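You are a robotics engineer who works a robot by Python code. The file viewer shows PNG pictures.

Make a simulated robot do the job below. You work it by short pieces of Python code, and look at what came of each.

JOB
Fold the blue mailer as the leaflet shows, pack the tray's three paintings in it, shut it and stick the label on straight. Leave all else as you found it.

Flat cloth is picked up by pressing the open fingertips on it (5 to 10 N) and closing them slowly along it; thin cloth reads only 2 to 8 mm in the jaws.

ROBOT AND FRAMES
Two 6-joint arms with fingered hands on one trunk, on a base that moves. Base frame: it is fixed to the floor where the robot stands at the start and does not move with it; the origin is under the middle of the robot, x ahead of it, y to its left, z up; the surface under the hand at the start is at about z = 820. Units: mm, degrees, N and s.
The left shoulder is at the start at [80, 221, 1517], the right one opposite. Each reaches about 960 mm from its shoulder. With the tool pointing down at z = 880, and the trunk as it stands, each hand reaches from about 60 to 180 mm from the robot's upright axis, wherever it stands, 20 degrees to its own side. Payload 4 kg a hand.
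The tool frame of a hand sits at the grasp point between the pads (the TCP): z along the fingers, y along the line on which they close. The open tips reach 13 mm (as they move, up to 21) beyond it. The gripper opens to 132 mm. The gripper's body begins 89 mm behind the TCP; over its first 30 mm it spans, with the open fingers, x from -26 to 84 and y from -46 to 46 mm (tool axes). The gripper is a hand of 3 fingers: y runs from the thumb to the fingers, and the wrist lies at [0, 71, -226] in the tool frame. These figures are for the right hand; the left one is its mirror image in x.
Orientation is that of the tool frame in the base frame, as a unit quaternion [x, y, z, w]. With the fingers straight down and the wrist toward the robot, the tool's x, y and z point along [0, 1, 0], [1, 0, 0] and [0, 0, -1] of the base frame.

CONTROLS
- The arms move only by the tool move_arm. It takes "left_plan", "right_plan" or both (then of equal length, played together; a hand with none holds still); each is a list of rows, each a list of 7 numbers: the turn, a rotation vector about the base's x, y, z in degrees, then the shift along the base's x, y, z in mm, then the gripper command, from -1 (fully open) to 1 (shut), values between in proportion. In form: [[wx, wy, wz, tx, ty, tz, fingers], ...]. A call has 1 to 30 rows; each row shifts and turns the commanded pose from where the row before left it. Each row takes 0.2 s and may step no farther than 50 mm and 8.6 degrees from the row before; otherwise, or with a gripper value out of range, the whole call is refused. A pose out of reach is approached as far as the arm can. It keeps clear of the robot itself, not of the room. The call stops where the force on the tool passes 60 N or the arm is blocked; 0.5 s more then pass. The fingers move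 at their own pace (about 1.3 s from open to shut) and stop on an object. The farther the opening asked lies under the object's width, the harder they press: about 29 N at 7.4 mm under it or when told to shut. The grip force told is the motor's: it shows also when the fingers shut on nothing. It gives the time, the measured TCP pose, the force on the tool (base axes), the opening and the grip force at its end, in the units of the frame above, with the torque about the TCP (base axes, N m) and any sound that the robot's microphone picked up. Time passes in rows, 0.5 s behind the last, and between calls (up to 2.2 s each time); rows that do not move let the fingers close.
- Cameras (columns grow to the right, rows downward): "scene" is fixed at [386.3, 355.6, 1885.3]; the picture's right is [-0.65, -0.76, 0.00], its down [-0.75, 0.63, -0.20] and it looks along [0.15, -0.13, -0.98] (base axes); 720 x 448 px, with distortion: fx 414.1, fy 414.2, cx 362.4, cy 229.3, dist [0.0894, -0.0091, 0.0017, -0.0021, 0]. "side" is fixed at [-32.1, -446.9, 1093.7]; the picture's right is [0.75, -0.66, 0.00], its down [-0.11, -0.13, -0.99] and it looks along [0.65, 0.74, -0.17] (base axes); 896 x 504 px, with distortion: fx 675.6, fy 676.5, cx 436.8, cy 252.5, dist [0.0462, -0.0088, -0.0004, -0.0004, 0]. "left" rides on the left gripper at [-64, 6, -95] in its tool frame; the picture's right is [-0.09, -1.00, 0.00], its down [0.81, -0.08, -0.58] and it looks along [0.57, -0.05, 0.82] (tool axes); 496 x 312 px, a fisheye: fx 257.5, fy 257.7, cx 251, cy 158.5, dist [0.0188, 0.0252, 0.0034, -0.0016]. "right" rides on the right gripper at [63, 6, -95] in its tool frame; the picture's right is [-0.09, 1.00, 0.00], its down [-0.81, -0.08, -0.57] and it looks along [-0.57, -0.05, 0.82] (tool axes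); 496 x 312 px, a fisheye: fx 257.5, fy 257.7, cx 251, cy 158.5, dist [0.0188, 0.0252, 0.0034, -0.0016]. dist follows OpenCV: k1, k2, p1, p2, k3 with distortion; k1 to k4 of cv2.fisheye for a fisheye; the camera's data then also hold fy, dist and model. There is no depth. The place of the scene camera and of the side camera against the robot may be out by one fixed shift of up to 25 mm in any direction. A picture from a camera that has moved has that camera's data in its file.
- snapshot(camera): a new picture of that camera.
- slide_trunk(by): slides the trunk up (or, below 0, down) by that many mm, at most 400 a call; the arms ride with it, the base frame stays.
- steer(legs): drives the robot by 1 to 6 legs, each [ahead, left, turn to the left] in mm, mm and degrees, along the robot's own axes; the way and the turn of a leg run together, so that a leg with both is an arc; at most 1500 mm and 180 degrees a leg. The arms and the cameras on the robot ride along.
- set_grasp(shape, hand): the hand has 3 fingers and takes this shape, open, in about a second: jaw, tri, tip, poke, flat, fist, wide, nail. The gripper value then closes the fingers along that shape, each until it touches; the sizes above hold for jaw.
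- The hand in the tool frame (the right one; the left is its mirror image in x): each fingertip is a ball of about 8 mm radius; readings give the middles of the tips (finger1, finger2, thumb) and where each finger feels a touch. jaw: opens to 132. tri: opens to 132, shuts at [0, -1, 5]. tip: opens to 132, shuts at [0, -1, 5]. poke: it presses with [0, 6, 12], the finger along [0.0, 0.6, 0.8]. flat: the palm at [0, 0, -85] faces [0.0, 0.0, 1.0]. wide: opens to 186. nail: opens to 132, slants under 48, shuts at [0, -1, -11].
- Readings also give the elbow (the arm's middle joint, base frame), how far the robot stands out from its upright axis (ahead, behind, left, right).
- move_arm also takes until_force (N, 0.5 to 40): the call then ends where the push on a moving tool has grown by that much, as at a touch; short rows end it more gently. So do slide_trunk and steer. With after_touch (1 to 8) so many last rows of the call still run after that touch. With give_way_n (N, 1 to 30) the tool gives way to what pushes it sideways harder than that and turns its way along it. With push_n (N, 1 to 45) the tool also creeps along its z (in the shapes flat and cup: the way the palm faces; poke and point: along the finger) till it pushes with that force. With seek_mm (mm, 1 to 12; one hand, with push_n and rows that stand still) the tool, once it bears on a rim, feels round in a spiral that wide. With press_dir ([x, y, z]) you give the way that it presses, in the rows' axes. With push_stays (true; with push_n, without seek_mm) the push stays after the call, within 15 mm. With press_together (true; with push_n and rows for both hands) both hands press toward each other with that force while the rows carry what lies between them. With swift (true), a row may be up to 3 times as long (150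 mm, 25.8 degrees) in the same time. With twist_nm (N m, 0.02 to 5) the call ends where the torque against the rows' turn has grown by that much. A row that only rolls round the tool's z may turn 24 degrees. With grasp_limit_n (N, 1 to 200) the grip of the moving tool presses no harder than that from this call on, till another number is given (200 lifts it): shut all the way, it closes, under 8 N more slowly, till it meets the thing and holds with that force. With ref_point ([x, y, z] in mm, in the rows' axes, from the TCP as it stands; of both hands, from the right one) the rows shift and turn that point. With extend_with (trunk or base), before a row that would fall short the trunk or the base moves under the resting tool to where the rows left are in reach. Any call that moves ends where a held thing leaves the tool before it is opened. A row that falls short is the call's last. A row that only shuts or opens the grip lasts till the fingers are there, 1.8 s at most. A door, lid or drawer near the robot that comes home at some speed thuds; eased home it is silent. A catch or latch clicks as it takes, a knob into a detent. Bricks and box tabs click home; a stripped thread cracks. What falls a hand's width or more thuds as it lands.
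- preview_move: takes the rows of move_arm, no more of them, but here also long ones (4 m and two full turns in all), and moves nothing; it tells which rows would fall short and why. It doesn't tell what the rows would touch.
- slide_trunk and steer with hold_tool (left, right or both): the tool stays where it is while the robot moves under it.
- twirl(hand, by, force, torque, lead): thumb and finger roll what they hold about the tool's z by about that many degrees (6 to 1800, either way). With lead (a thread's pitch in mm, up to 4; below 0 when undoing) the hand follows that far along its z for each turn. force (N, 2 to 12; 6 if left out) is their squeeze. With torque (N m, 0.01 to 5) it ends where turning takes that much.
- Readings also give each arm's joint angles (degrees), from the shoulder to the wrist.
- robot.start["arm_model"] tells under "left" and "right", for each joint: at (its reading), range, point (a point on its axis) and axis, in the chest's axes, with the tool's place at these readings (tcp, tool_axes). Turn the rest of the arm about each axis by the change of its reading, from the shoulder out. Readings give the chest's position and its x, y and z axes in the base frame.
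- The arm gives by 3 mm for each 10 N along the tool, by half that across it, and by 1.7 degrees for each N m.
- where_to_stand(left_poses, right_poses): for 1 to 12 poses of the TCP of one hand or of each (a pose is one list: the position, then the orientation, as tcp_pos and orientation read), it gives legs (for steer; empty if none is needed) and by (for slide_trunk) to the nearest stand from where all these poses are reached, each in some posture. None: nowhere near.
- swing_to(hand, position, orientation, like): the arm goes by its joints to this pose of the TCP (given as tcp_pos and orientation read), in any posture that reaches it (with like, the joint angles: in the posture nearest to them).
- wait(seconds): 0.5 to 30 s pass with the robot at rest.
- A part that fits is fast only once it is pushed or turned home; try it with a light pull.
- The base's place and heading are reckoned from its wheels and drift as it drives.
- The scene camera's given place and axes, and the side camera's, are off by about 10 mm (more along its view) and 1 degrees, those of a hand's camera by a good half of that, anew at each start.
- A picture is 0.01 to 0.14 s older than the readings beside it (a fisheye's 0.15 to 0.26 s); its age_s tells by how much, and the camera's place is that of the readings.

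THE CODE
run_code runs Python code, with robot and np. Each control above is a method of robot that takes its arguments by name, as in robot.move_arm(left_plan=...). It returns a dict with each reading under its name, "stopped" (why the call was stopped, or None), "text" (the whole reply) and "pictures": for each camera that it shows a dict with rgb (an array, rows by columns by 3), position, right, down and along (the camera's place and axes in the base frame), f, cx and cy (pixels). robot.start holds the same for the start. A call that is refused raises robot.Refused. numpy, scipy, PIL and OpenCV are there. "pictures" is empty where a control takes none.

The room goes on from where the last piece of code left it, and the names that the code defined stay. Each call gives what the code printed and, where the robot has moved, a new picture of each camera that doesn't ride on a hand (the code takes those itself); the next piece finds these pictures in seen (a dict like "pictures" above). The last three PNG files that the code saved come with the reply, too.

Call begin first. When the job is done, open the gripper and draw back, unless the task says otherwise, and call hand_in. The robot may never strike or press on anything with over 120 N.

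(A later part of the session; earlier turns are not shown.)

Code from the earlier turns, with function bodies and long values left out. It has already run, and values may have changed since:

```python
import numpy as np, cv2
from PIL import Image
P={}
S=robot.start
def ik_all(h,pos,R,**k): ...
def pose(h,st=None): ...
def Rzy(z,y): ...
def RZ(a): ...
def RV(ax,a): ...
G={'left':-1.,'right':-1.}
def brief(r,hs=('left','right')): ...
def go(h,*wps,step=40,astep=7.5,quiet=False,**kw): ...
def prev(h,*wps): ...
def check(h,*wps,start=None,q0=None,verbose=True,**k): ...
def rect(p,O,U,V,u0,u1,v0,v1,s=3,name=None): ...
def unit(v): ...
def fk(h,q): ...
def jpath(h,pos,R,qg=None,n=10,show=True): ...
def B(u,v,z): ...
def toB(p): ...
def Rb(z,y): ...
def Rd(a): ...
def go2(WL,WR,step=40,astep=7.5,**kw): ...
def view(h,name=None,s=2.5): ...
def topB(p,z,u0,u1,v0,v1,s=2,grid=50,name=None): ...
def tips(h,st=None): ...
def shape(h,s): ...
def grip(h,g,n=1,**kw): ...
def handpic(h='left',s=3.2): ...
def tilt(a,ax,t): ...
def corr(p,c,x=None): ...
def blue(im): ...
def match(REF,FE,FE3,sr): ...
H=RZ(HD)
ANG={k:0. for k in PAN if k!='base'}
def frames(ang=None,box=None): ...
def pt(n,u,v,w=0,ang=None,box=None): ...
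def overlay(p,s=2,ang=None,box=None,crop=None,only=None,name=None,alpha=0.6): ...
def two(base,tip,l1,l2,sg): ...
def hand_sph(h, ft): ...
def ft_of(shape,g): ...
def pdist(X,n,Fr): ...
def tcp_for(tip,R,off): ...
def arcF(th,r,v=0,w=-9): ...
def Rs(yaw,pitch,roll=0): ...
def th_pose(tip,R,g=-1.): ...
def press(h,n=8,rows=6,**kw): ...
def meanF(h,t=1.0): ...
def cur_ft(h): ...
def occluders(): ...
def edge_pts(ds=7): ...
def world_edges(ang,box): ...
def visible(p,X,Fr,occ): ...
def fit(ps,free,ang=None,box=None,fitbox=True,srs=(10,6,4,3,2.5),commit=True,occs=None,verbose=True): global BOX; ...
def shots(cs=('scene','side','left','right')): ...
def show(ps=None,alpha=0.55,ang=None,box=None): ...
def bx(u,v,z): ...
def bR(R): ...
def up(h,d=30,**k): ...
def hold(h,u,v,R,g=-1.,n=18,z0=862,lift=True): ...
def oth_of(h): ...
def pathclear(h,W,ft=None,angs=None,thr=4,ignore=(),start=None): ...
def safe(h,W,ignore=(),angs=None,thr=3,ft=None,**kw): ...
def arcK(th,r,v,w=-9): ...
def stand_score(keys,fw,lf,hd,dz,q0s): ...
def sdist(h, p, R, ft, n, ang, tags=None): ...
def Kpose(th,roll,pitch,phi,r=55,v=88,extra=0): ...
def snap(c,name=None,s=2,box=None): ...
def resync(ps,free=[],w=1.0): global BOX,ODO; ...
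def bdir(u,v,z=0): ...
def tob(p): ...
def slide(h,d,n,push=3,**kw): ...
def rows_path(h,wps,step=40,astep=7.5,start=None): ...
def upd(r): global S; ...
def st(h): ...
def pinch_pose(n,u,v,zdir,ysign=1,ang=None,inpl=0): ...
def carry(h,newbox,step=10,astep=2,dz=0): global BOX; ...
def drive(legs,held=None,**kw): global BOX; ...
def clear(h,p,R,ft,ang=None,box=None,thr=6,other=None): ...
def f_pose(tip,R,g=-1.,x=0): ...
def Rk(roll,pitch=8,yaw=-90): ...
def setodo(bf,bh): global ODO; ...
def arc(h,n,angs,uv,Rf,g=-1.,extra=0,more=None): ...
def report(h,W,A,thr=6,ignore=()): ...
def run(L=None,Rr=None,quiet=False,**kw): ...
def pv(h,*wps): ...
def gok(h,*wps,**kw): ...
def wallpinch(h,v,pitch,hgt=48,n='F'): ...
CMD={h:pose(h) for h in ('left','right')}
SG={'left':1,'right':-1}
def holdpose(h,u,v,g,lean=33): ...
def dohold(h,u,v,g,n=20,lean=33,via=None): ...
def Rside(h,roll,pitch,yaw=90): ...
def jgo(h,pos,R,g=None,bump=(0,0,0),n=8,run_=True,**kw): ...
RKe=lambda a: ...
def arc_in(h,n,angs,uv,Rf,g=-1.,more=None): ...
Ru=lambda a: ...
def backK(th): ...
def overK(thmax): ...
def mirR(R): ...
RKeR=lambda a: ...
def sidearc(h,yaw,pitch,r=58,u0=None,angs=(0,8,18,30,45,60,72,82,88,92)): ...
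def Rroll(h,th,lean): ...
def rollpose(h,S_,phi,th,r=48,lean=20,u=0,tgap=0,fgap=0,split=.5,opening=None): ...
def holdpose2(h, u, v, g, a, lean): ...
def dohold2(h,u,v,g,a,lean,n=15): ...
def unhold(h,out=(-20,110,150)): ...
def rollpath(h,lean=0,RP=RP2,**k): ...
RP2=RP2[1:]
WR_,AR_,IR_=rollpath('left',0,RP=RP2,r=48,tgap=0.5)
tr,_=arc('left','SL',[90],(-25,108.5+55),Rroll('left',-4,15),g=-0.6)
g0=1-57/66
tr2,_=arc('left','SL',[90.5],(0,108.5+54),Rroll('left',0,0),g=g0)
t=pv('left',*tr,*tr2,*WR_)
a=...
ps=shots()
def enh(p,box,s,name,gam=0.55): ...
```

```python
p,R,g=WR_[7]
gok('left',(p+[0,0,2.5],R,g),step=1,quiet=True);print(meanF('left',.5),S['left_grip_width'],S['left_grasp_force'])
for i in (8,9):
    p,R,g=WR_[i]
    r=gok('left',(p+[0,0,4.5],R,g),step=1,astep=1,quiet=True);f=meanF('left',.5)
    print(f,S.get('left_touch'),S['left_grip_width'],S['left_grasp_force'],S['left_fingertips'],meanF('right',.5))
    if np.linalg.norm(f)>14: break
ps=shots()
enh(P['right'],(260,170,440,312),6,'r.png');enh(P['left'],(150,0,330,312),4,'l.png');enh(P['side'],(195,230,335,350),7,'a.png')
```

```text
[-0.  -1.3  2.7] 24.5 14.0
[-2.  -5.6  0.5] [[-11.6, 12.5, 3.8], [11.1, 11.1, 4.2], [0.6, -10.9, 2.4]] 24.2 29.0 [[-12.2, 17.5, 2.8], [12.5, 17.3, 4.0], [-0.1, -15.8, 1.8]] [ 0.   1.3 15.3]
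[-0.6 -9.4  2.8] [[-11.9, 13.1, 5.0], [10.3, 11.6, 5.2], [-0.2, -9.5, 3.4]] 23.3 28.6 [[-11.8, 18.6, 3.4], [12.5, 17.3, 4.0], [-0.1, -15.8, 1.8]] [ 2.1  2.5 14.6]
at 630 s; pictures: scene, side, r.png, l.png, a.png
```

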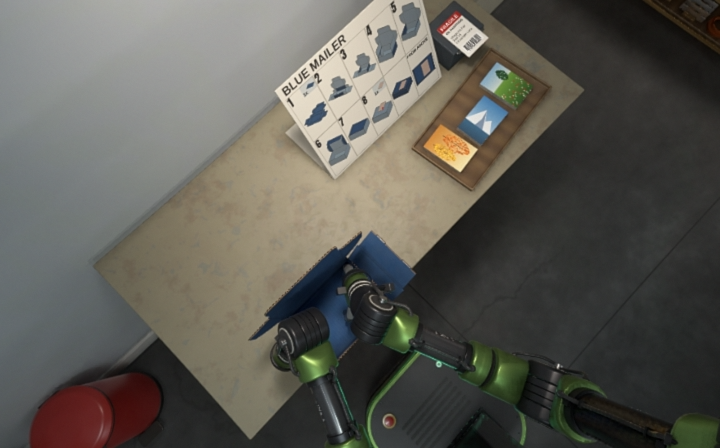

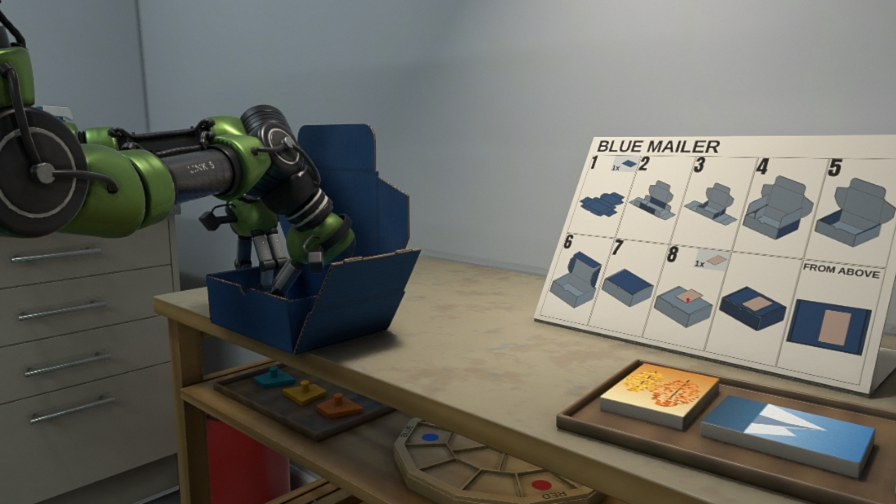

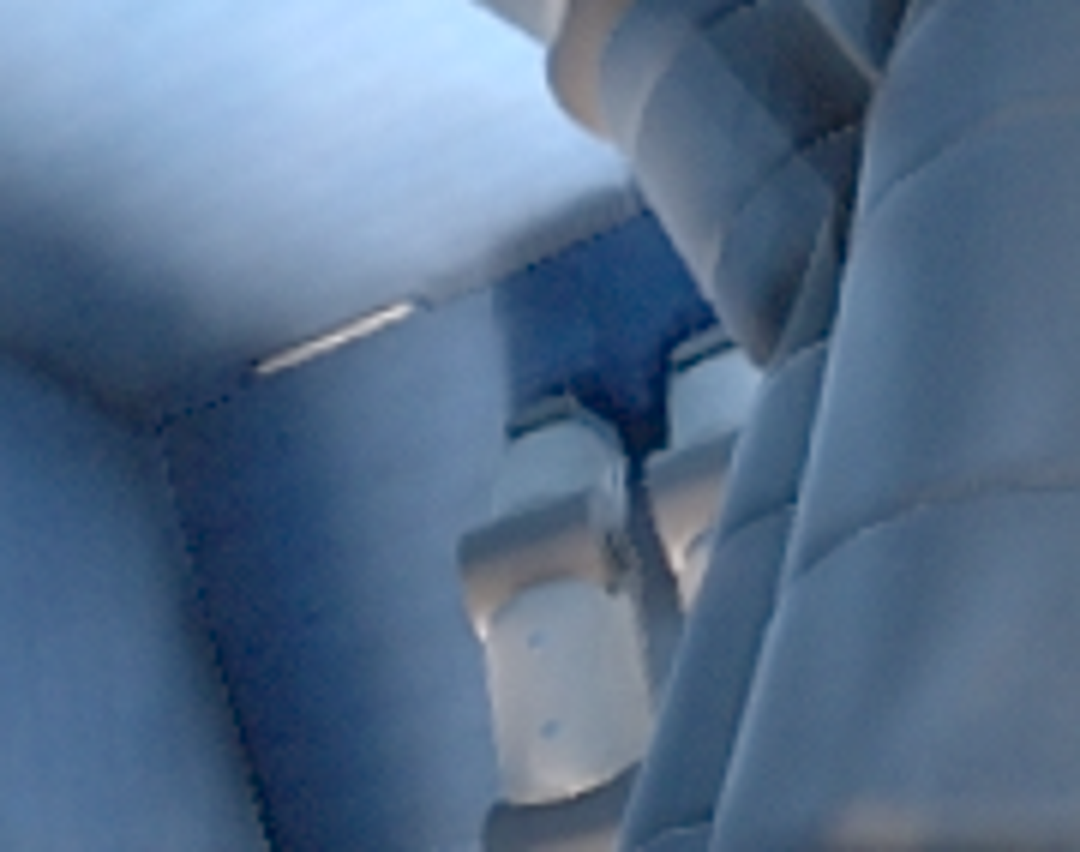

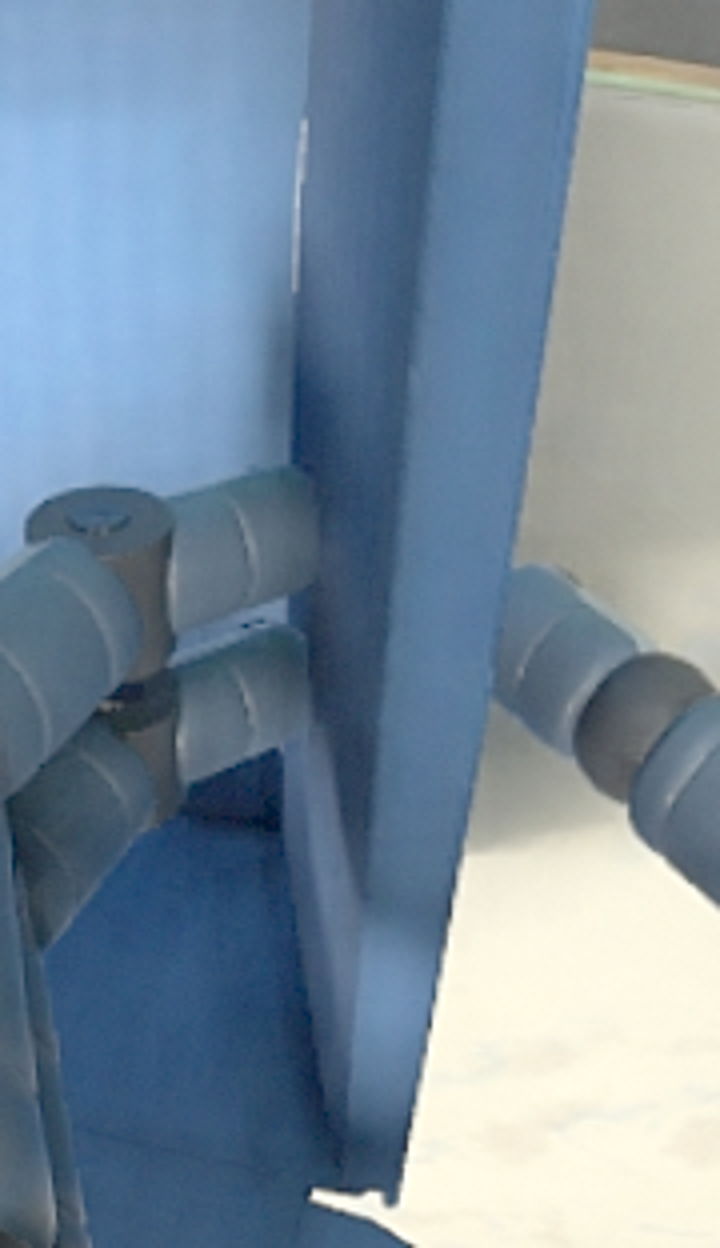

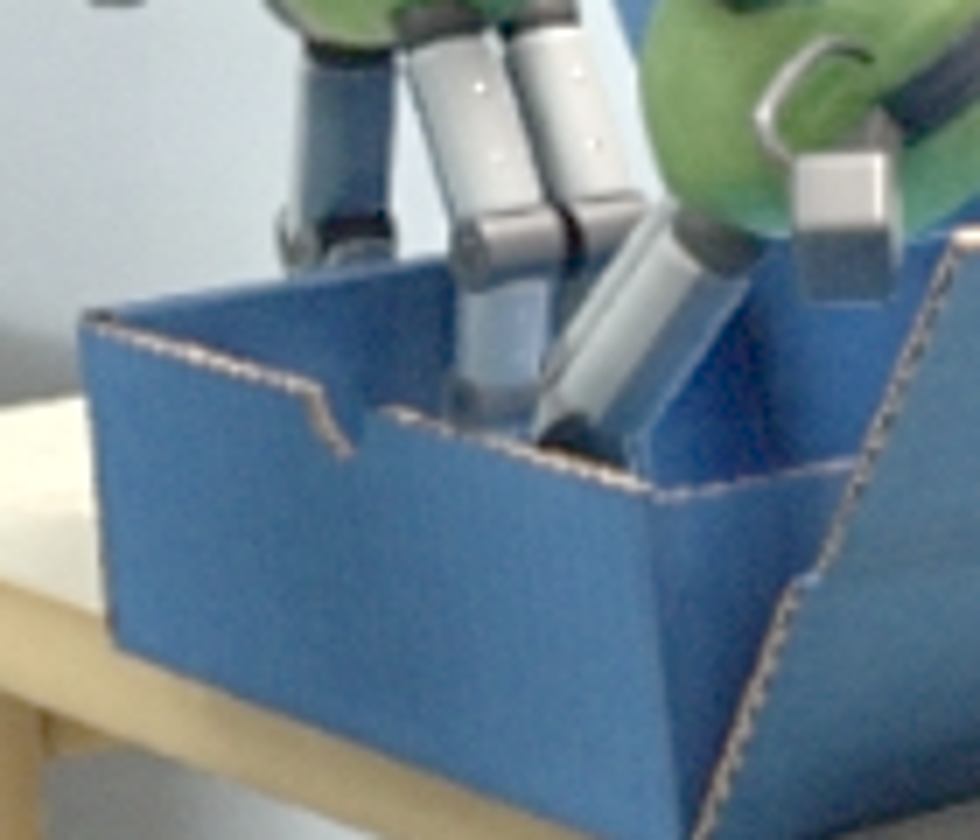

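```python
def rollback(h,dth,dv=0,dz=0,g=None):
    p,R=CMD[h];w=S[h+'_grip_width'];tp=p+R@np.array([0,-w/2-6,3.])
    Q=RV(bdir(1,0),-SG[h]*dth);p2=tp+Q@(p-tp)+bdir(0,SG[h]*dv,dz)
    r=gok(h,(p2,Q@R,G[h] if g is None else g),step=1.5,astep=1.5,quiet=True);f=meanF(h,.5)
    fb=bR(H).T@f
    print(np.round(fb,1),'w',S[h+'_grip_width'],'gf',S[h+'_grasp_force'],np.round(tob(pose(h)[0]),1),S.get(h+'_touch'))
    return fb
f=rollback('left',0,-3,-1)
for i in range(4):
    f=rollback('left',3,float(np.clip(f[1]*0.3,-2,2)),-0.3)
    if S['left_grip_width']<13 or np.linalg.norm(f)>15: break
ps=shots()
enh(P['right'],(260,170,440,312),6,'r.png');enh(P['left'],(150,0,330,312),4,'l.png');enh(P['side'],(195,230,335,350),7,'a.png')
```

```text
[-1.4 -3.1  5. ] w 23.4 gf 29.3 [  2.2 100.2 853.3] [[-11.5, 12.0, 4.4], [10.5, 12.3, 4.2], [0.5, -10.5, 3.0]]
[-1.9 -2.2  3.5] w 23.3 gf 28.9 [  2.3 100.5 853.2] [[-12.5, 12.1, 3.7], [10.2, 12.4, 4.0], [0.1, -9.9, 3.6]]
[0.8 1.  2.8] w 22.1 gf 29.4 [  2.1 101.1 853.1] [[-12.0, 10.0, 3.1], [11.2, 10.4, 3.5], [-0.6, -9.5, 3.5]]
[-1.1  0.9  0.6] w 22.0 gf 29.1 [  2.  101.5 854.4] [[-12.2, 9.2, 2.8], [10.9, 9.1, 3.2], [-0.2, -9.3, 3.8]]
[-0.3  3.1  0.4] w 19.3 gf 28.7 [  1.6 103.9 855.6] [[-12.6, 7.2, 1.3], [11.1, 7.3, 1.6], [-0.3, -8.0, 3.0]]
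at 640 s; pictures: scene, side, r.png, l.png, a.png
```

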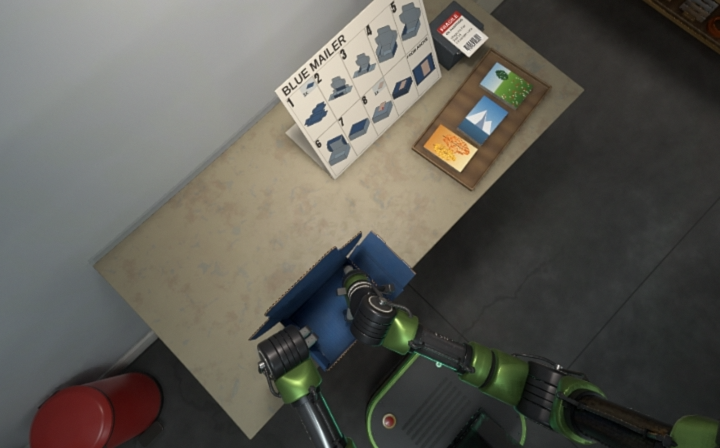

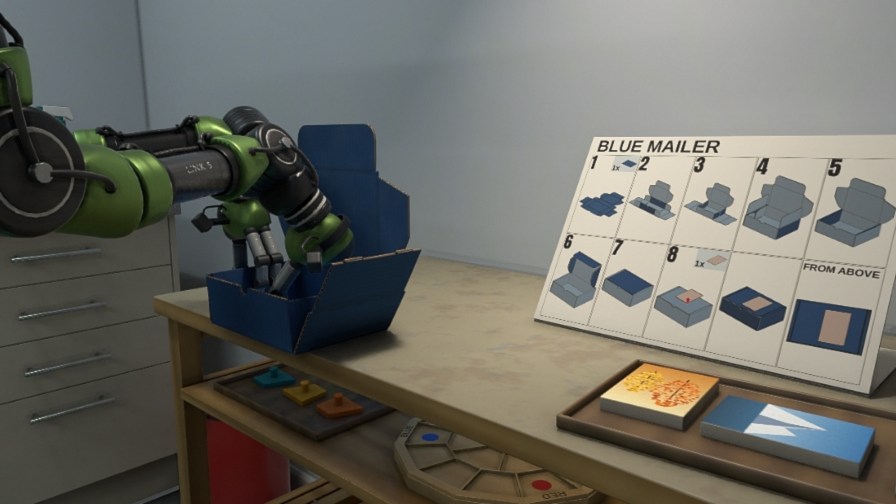

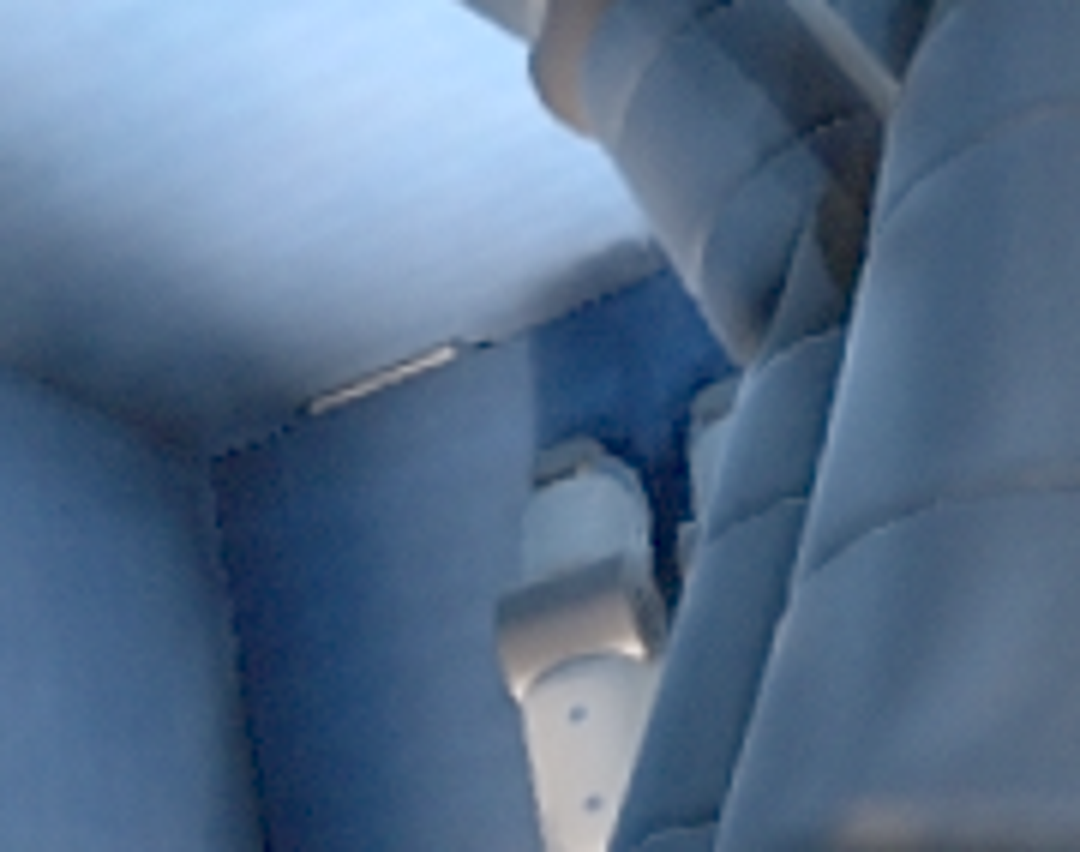

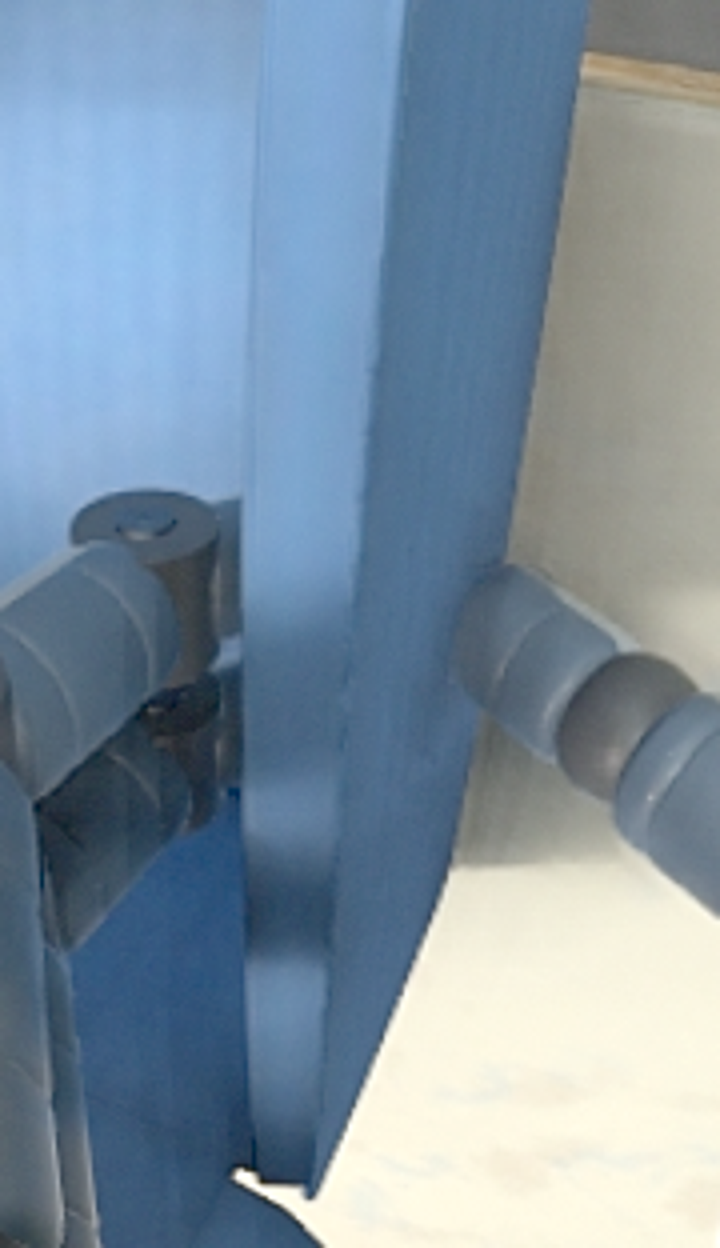

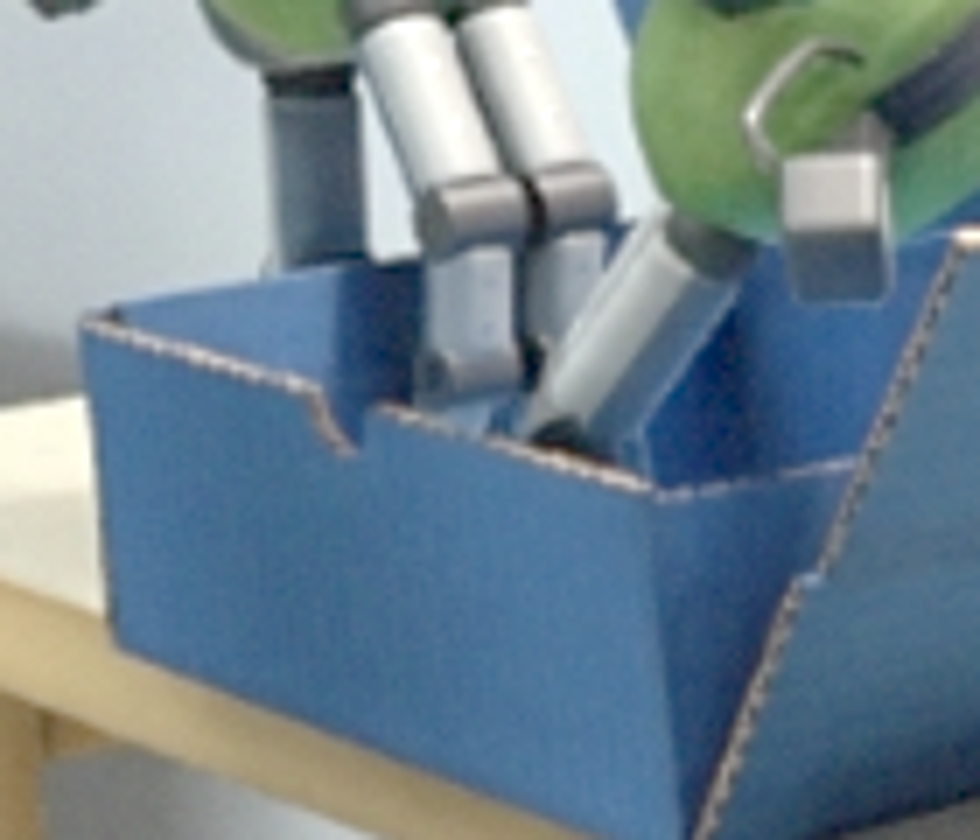

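```python
for i in range(4):
    f=rollback('left',2.5,float(np.clip(f[1]*0.3,-2,2)),-0.3,g=1.)
    if S['left_grip_width']<11 or np.linalg.norm(f)>15: break
print(S['text'][:600])
ps=shots()
enh(P['right'],(260,170,440,312),6,'r.png');enh(P['left'],(150,0,330,312),4,'l.png');enh(P['side'],(195,230,335,350),7,'a.png')
```

```text
[-0.7  2.7 -0.2] w 15.2 gf 28.6 [  1.2 105.2 853.4] [[-12.3, 4.7, 0.8], [10.4, 5.1, 0.6], [-0.8, -6.4, 4.1]]
[-1.9  0.5  0.3] w 14.9 gf 29.4 [  2.4 104.9 853.7] [[-12.0, 6.6, 0.9], [11.1, 4.9, 0.8], [0.0, -6.6, 3.8]]
[-1.8  1.1  0.3] w 14.6 gf 29.1 [  2.6 105.1 853.7] [[-12.0, 5.5, 0.3], [11.8, 6.4, 0.8], [-0.8, -5.6, 4.6]]
[-1.3 -0.8  0.4] w 14.3 gf 29.2 [  3.  104.7 854.1] [[-11.6, 6.7, 1.5], [11.5, 5.8, 1.3], [-0.6, -6.2, 3.8]]
clock: 644.9
left_tcp_pos: [418.7, 497.1, 854.1]
left_orientation: [0.968, 0.031, 0.008, 0.248]
left_force: [-2.0, -1.2, 0.3]
left_mean force: [-1.21, -1.0, 0.39]
left_wrist_torque: [0.24, 0.0, 0.02]
left_grip_width: 14.3
left_grasp_force: 29.2
left_shape: jaw
left_fingertips: [[-11.9, 10.4, 2.6], [12.1, 10.6, 4.7], [0.6, -10.7, 1.6]]
left_touch: [[-11.6, 6.7, 1.5], [11.5, 5.8, 1.3], [-0.6, -6.2, 3.8]]
left_joint angles: [-12.0, 12.3, 0.0, 85.1, -11.3, -99.3, -80.9]
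left_elbow: [73.6, 589.9, 1078.4]
right_tcp_pos: [433.4, 347.5, 839.4]
right_orientation: [-0.485, 0.868, 0.063, 0.087]
right_for
at 645 s; pictures: scene, side, r.png, l.png, a.png
```

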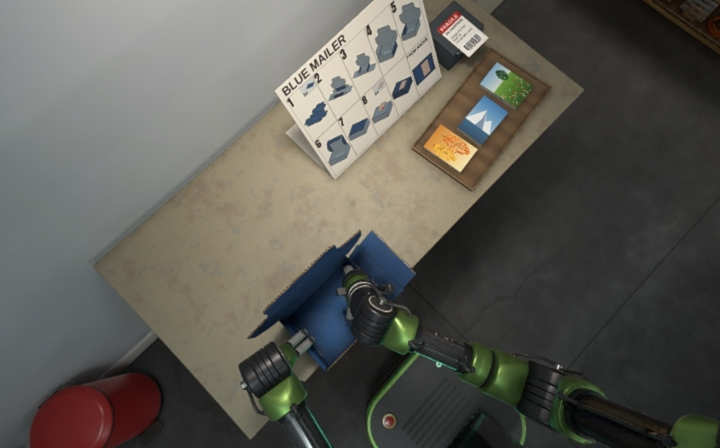

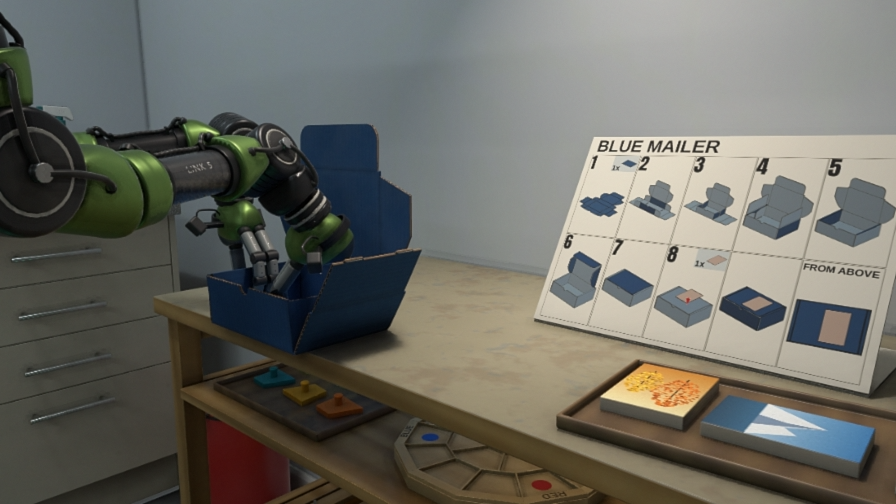

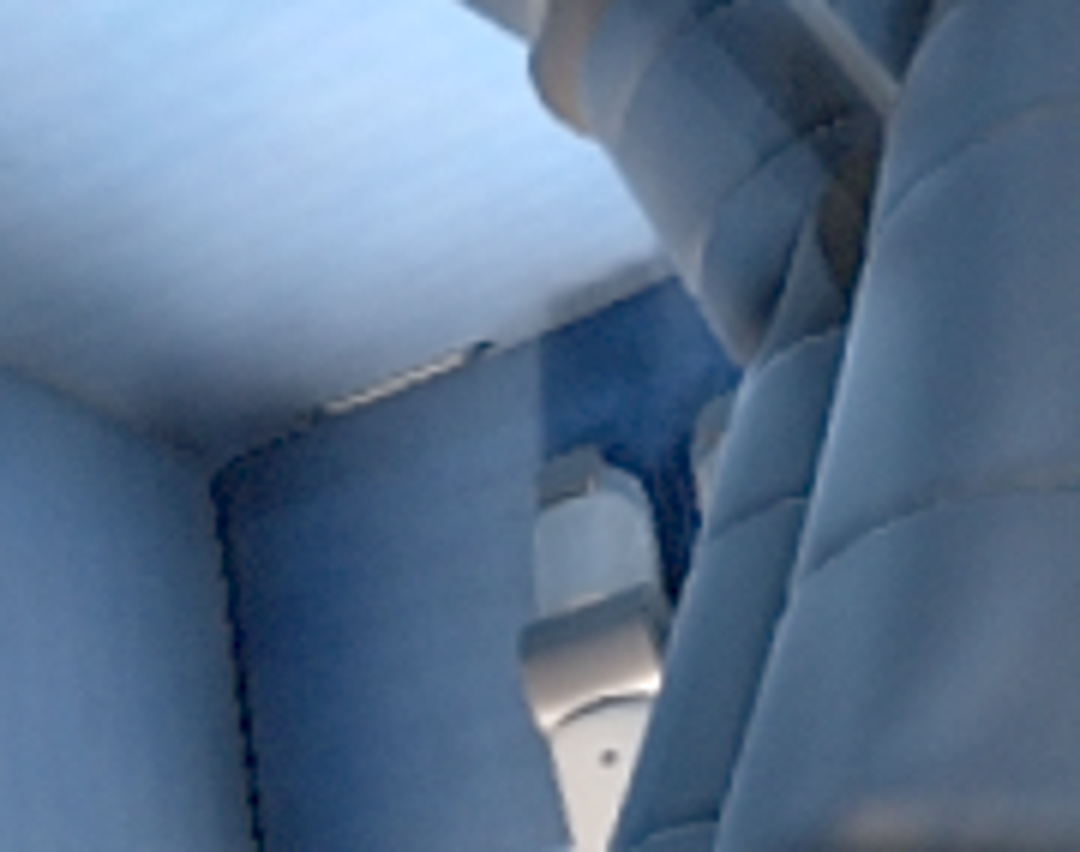

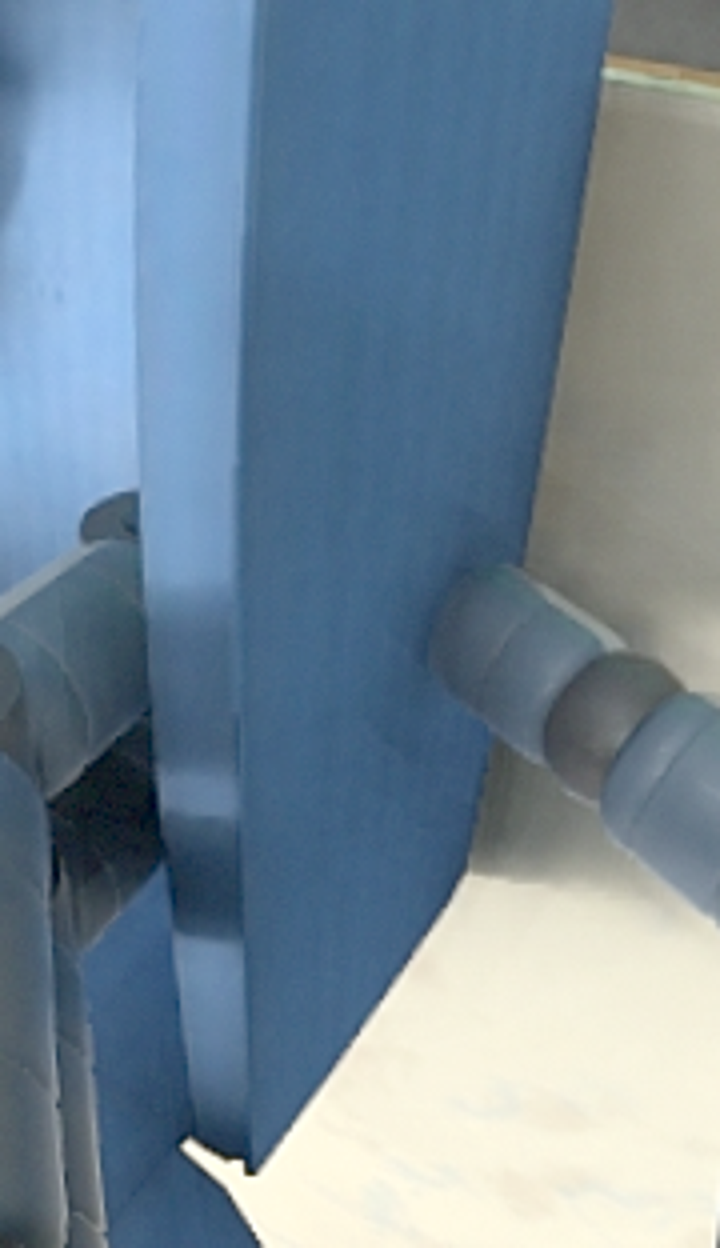

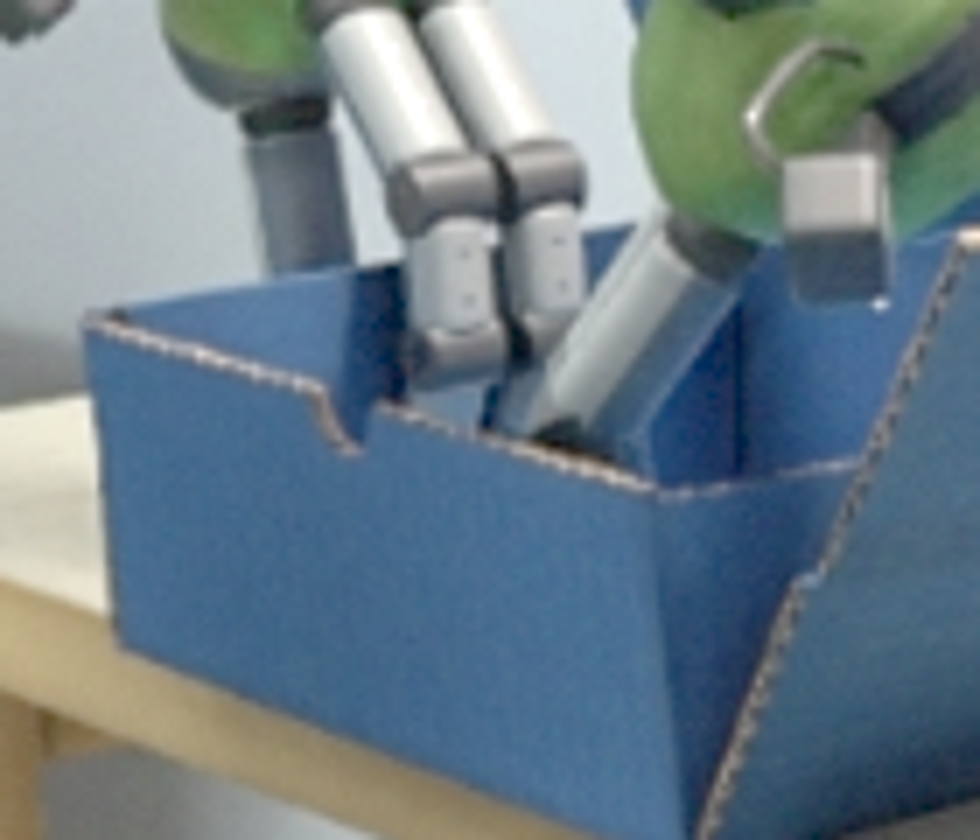

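```python
for i in range(6):
    f=rollback('left',-4,float(np.clip(f[1]*0.3,-2,2)),0,g=1.)
    if np.linalg.norm(f)>15: break
ps=shots()
enh(P['right'],(260,170,440,312),6,'r.png');enh(P['left'],(150,0,330,312),4,'l.png');enh(P['side'],(195,230,335,350),7,'a.png')
```

```text
[1.6 1.  0.4] w 13.5 gf 29.2 [  2.5 106.2 854.9] [[-12.4, 6.4, 0.5], [11.3, 5.5, 1.0], [0.3, -6.1, 3.5]]
[ 1.4  0.4 -0. ] w 13.4 gf 29.3 [  1.8 103.8 854.3] [[-12.2, 5.2, 0.7], [11.3, 4.6, 1.6], [-0.6, -5.3, 4.3]]
[ 1.5 -1.2 -0.3] w 13.7 gf 29.2 [  1.8 103.3 854.2] [[-12.0, 5.0, 0.8], [10.8, 3.9, 0.8], [-0.2, -6.3, 3.1]]
[2.1 0.8 2.7] w 13.8 gf 29.3 [  2.2 102.3 853.6] [[-11.4, 4.6, 1.1], [10.6, 3.8, 0.6], [-0.3, -6.6, 4.6]]
[2.9 1.2 5.4] w 14.2 gf 29.0 [  2.1 101.9 853.1] [[-12.1, 4.4, 0.4], [10.4, 2.9, 1.2], [-0.8, -7.0, 3.1]]
[0.7 0.6 4.9] w 13.8 gf 29.5 [  2.2 103.4 852.5] [[-11.9, 3.2, 0.7], [10.6, 2.8, 1.8], [0.1, -6.9, 3.0]]
at 655 s; pictures: scene, side, r.png, l.png, a.png
```

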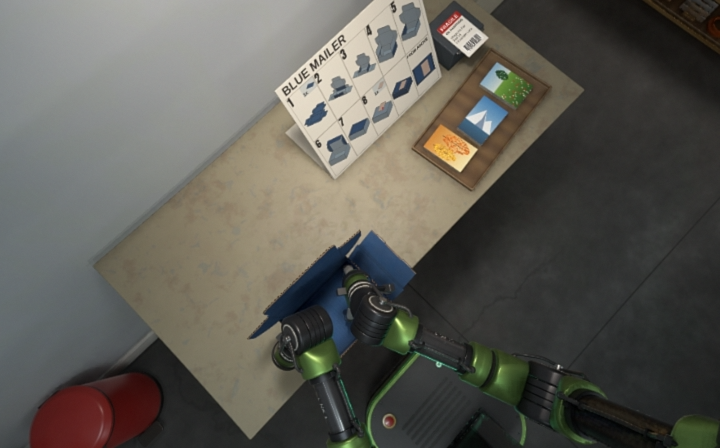

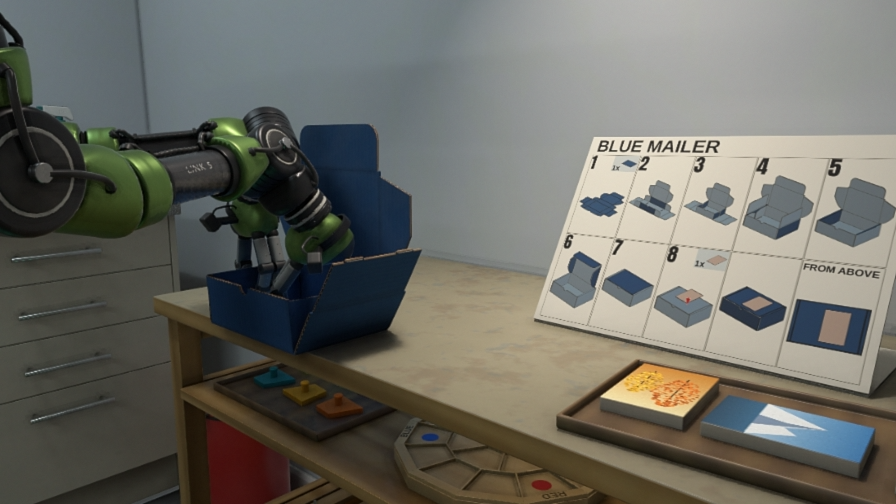

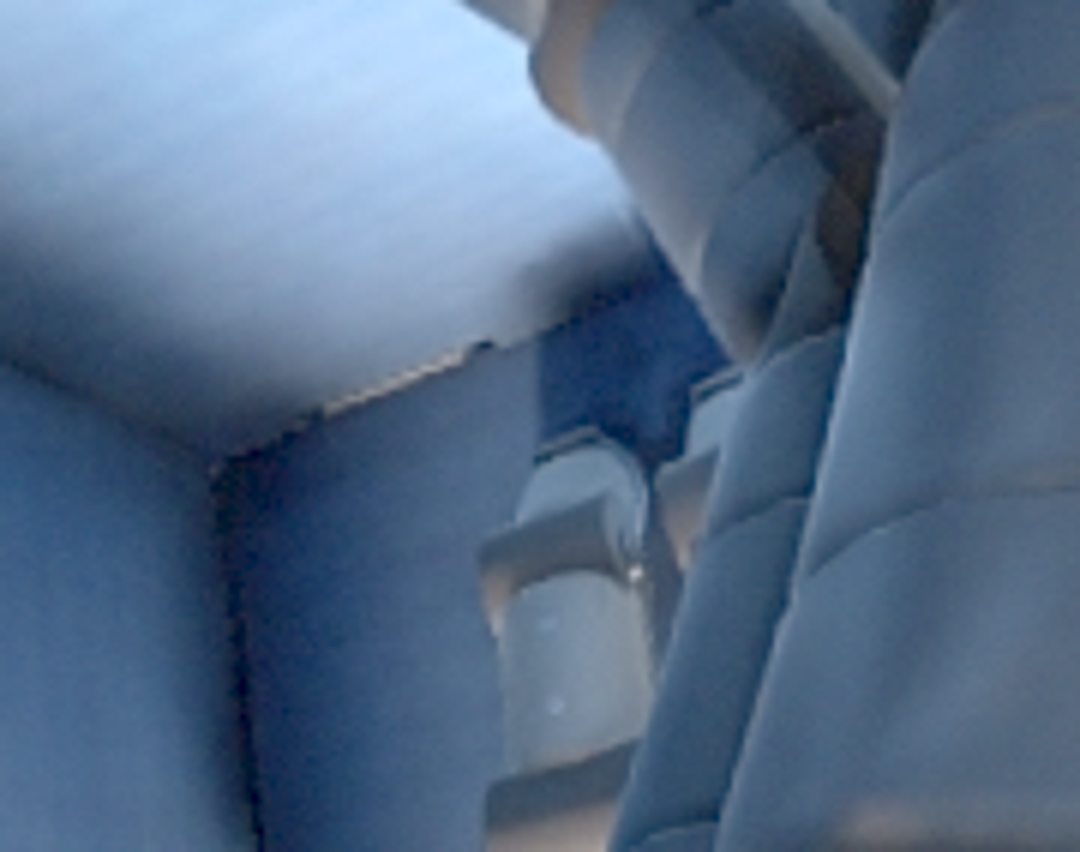

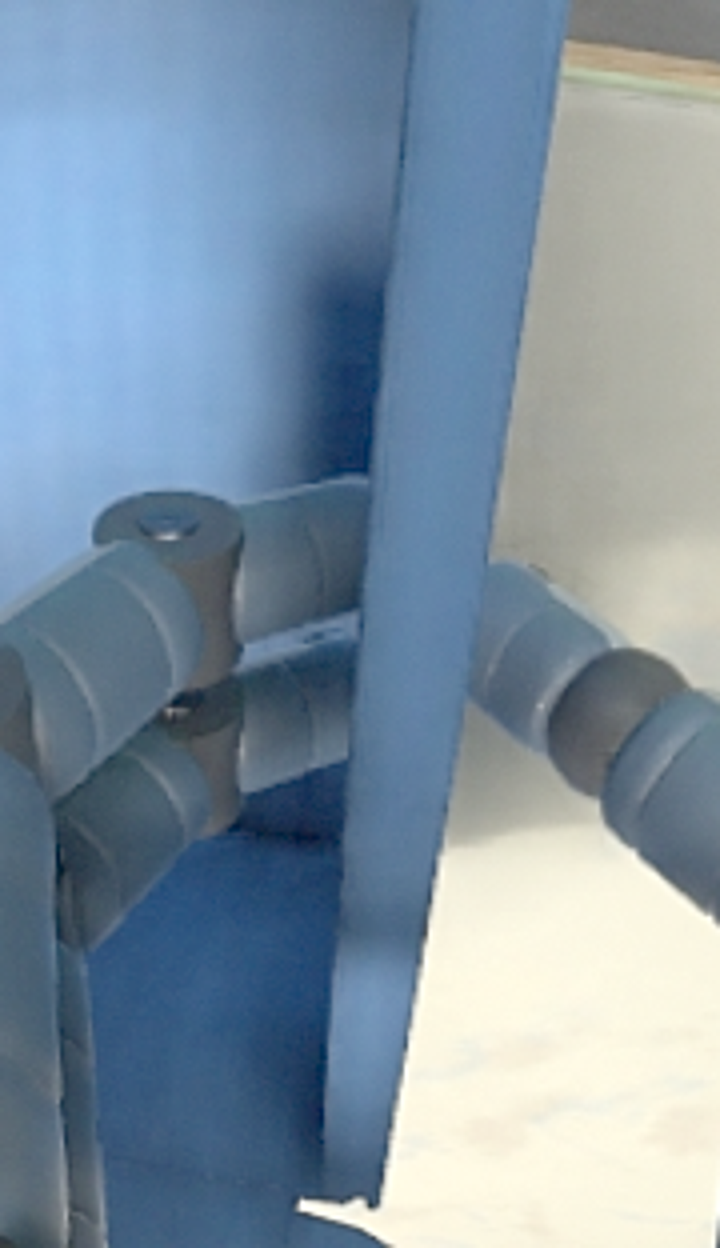

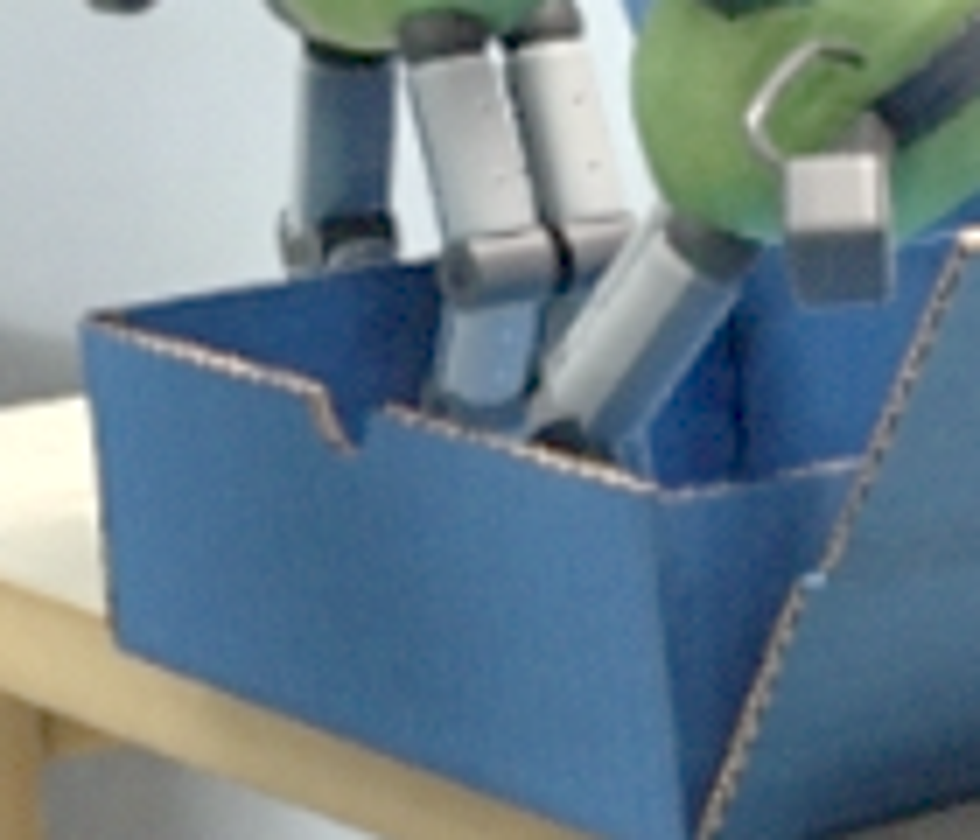

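```python
KEYS=set(S.keys());LOG=[]
_upd0=upd
def upd(r):
    if 'left_tcp_pos' in r:
        for k in r:
            if k not in KEYS: KEYS.add(k);print('NEWKEY',k,r[k] if k!='pictures' else '')
        if 'click' in r.get('text',''): print('CLICK',[l for l in r['text'].split('\n') if 'click' in l])
    return _upd0(r)
grip('left',1-14/66,3);print(meanF('left',.5),S['left_grip_width'],S['left_grasp_force'],S.get('left_touch'))
grip('left',1-22/66,3);print(meanF('left',.5),S['left_grip_width'],S['left_grasp_force'],S.get('left_touch'))
ps=shots()
enh(P['right'],(260,170,440,312),6,'r.png');enh(P['left'],(150,0,330,312),4,'l.png');enh(P['side'],(195,230,335,350),7,'a.png')
```

```text
NEWKEY left joints allow a turn about the tool's z of [90.0, -10.0]
NEWKEY heard click, click
CLICK ['heard: click, click']
SOUND heard click, click
[-0.1  0.9  0.9] 11.4 0.0 [None, None, [0.1, -6.4, 4.5]]
[ 0.2 -0.   0.1] 21.7 0.0 None
at 659 s; pictures: scene, side, r.png, l.png, a.png
```

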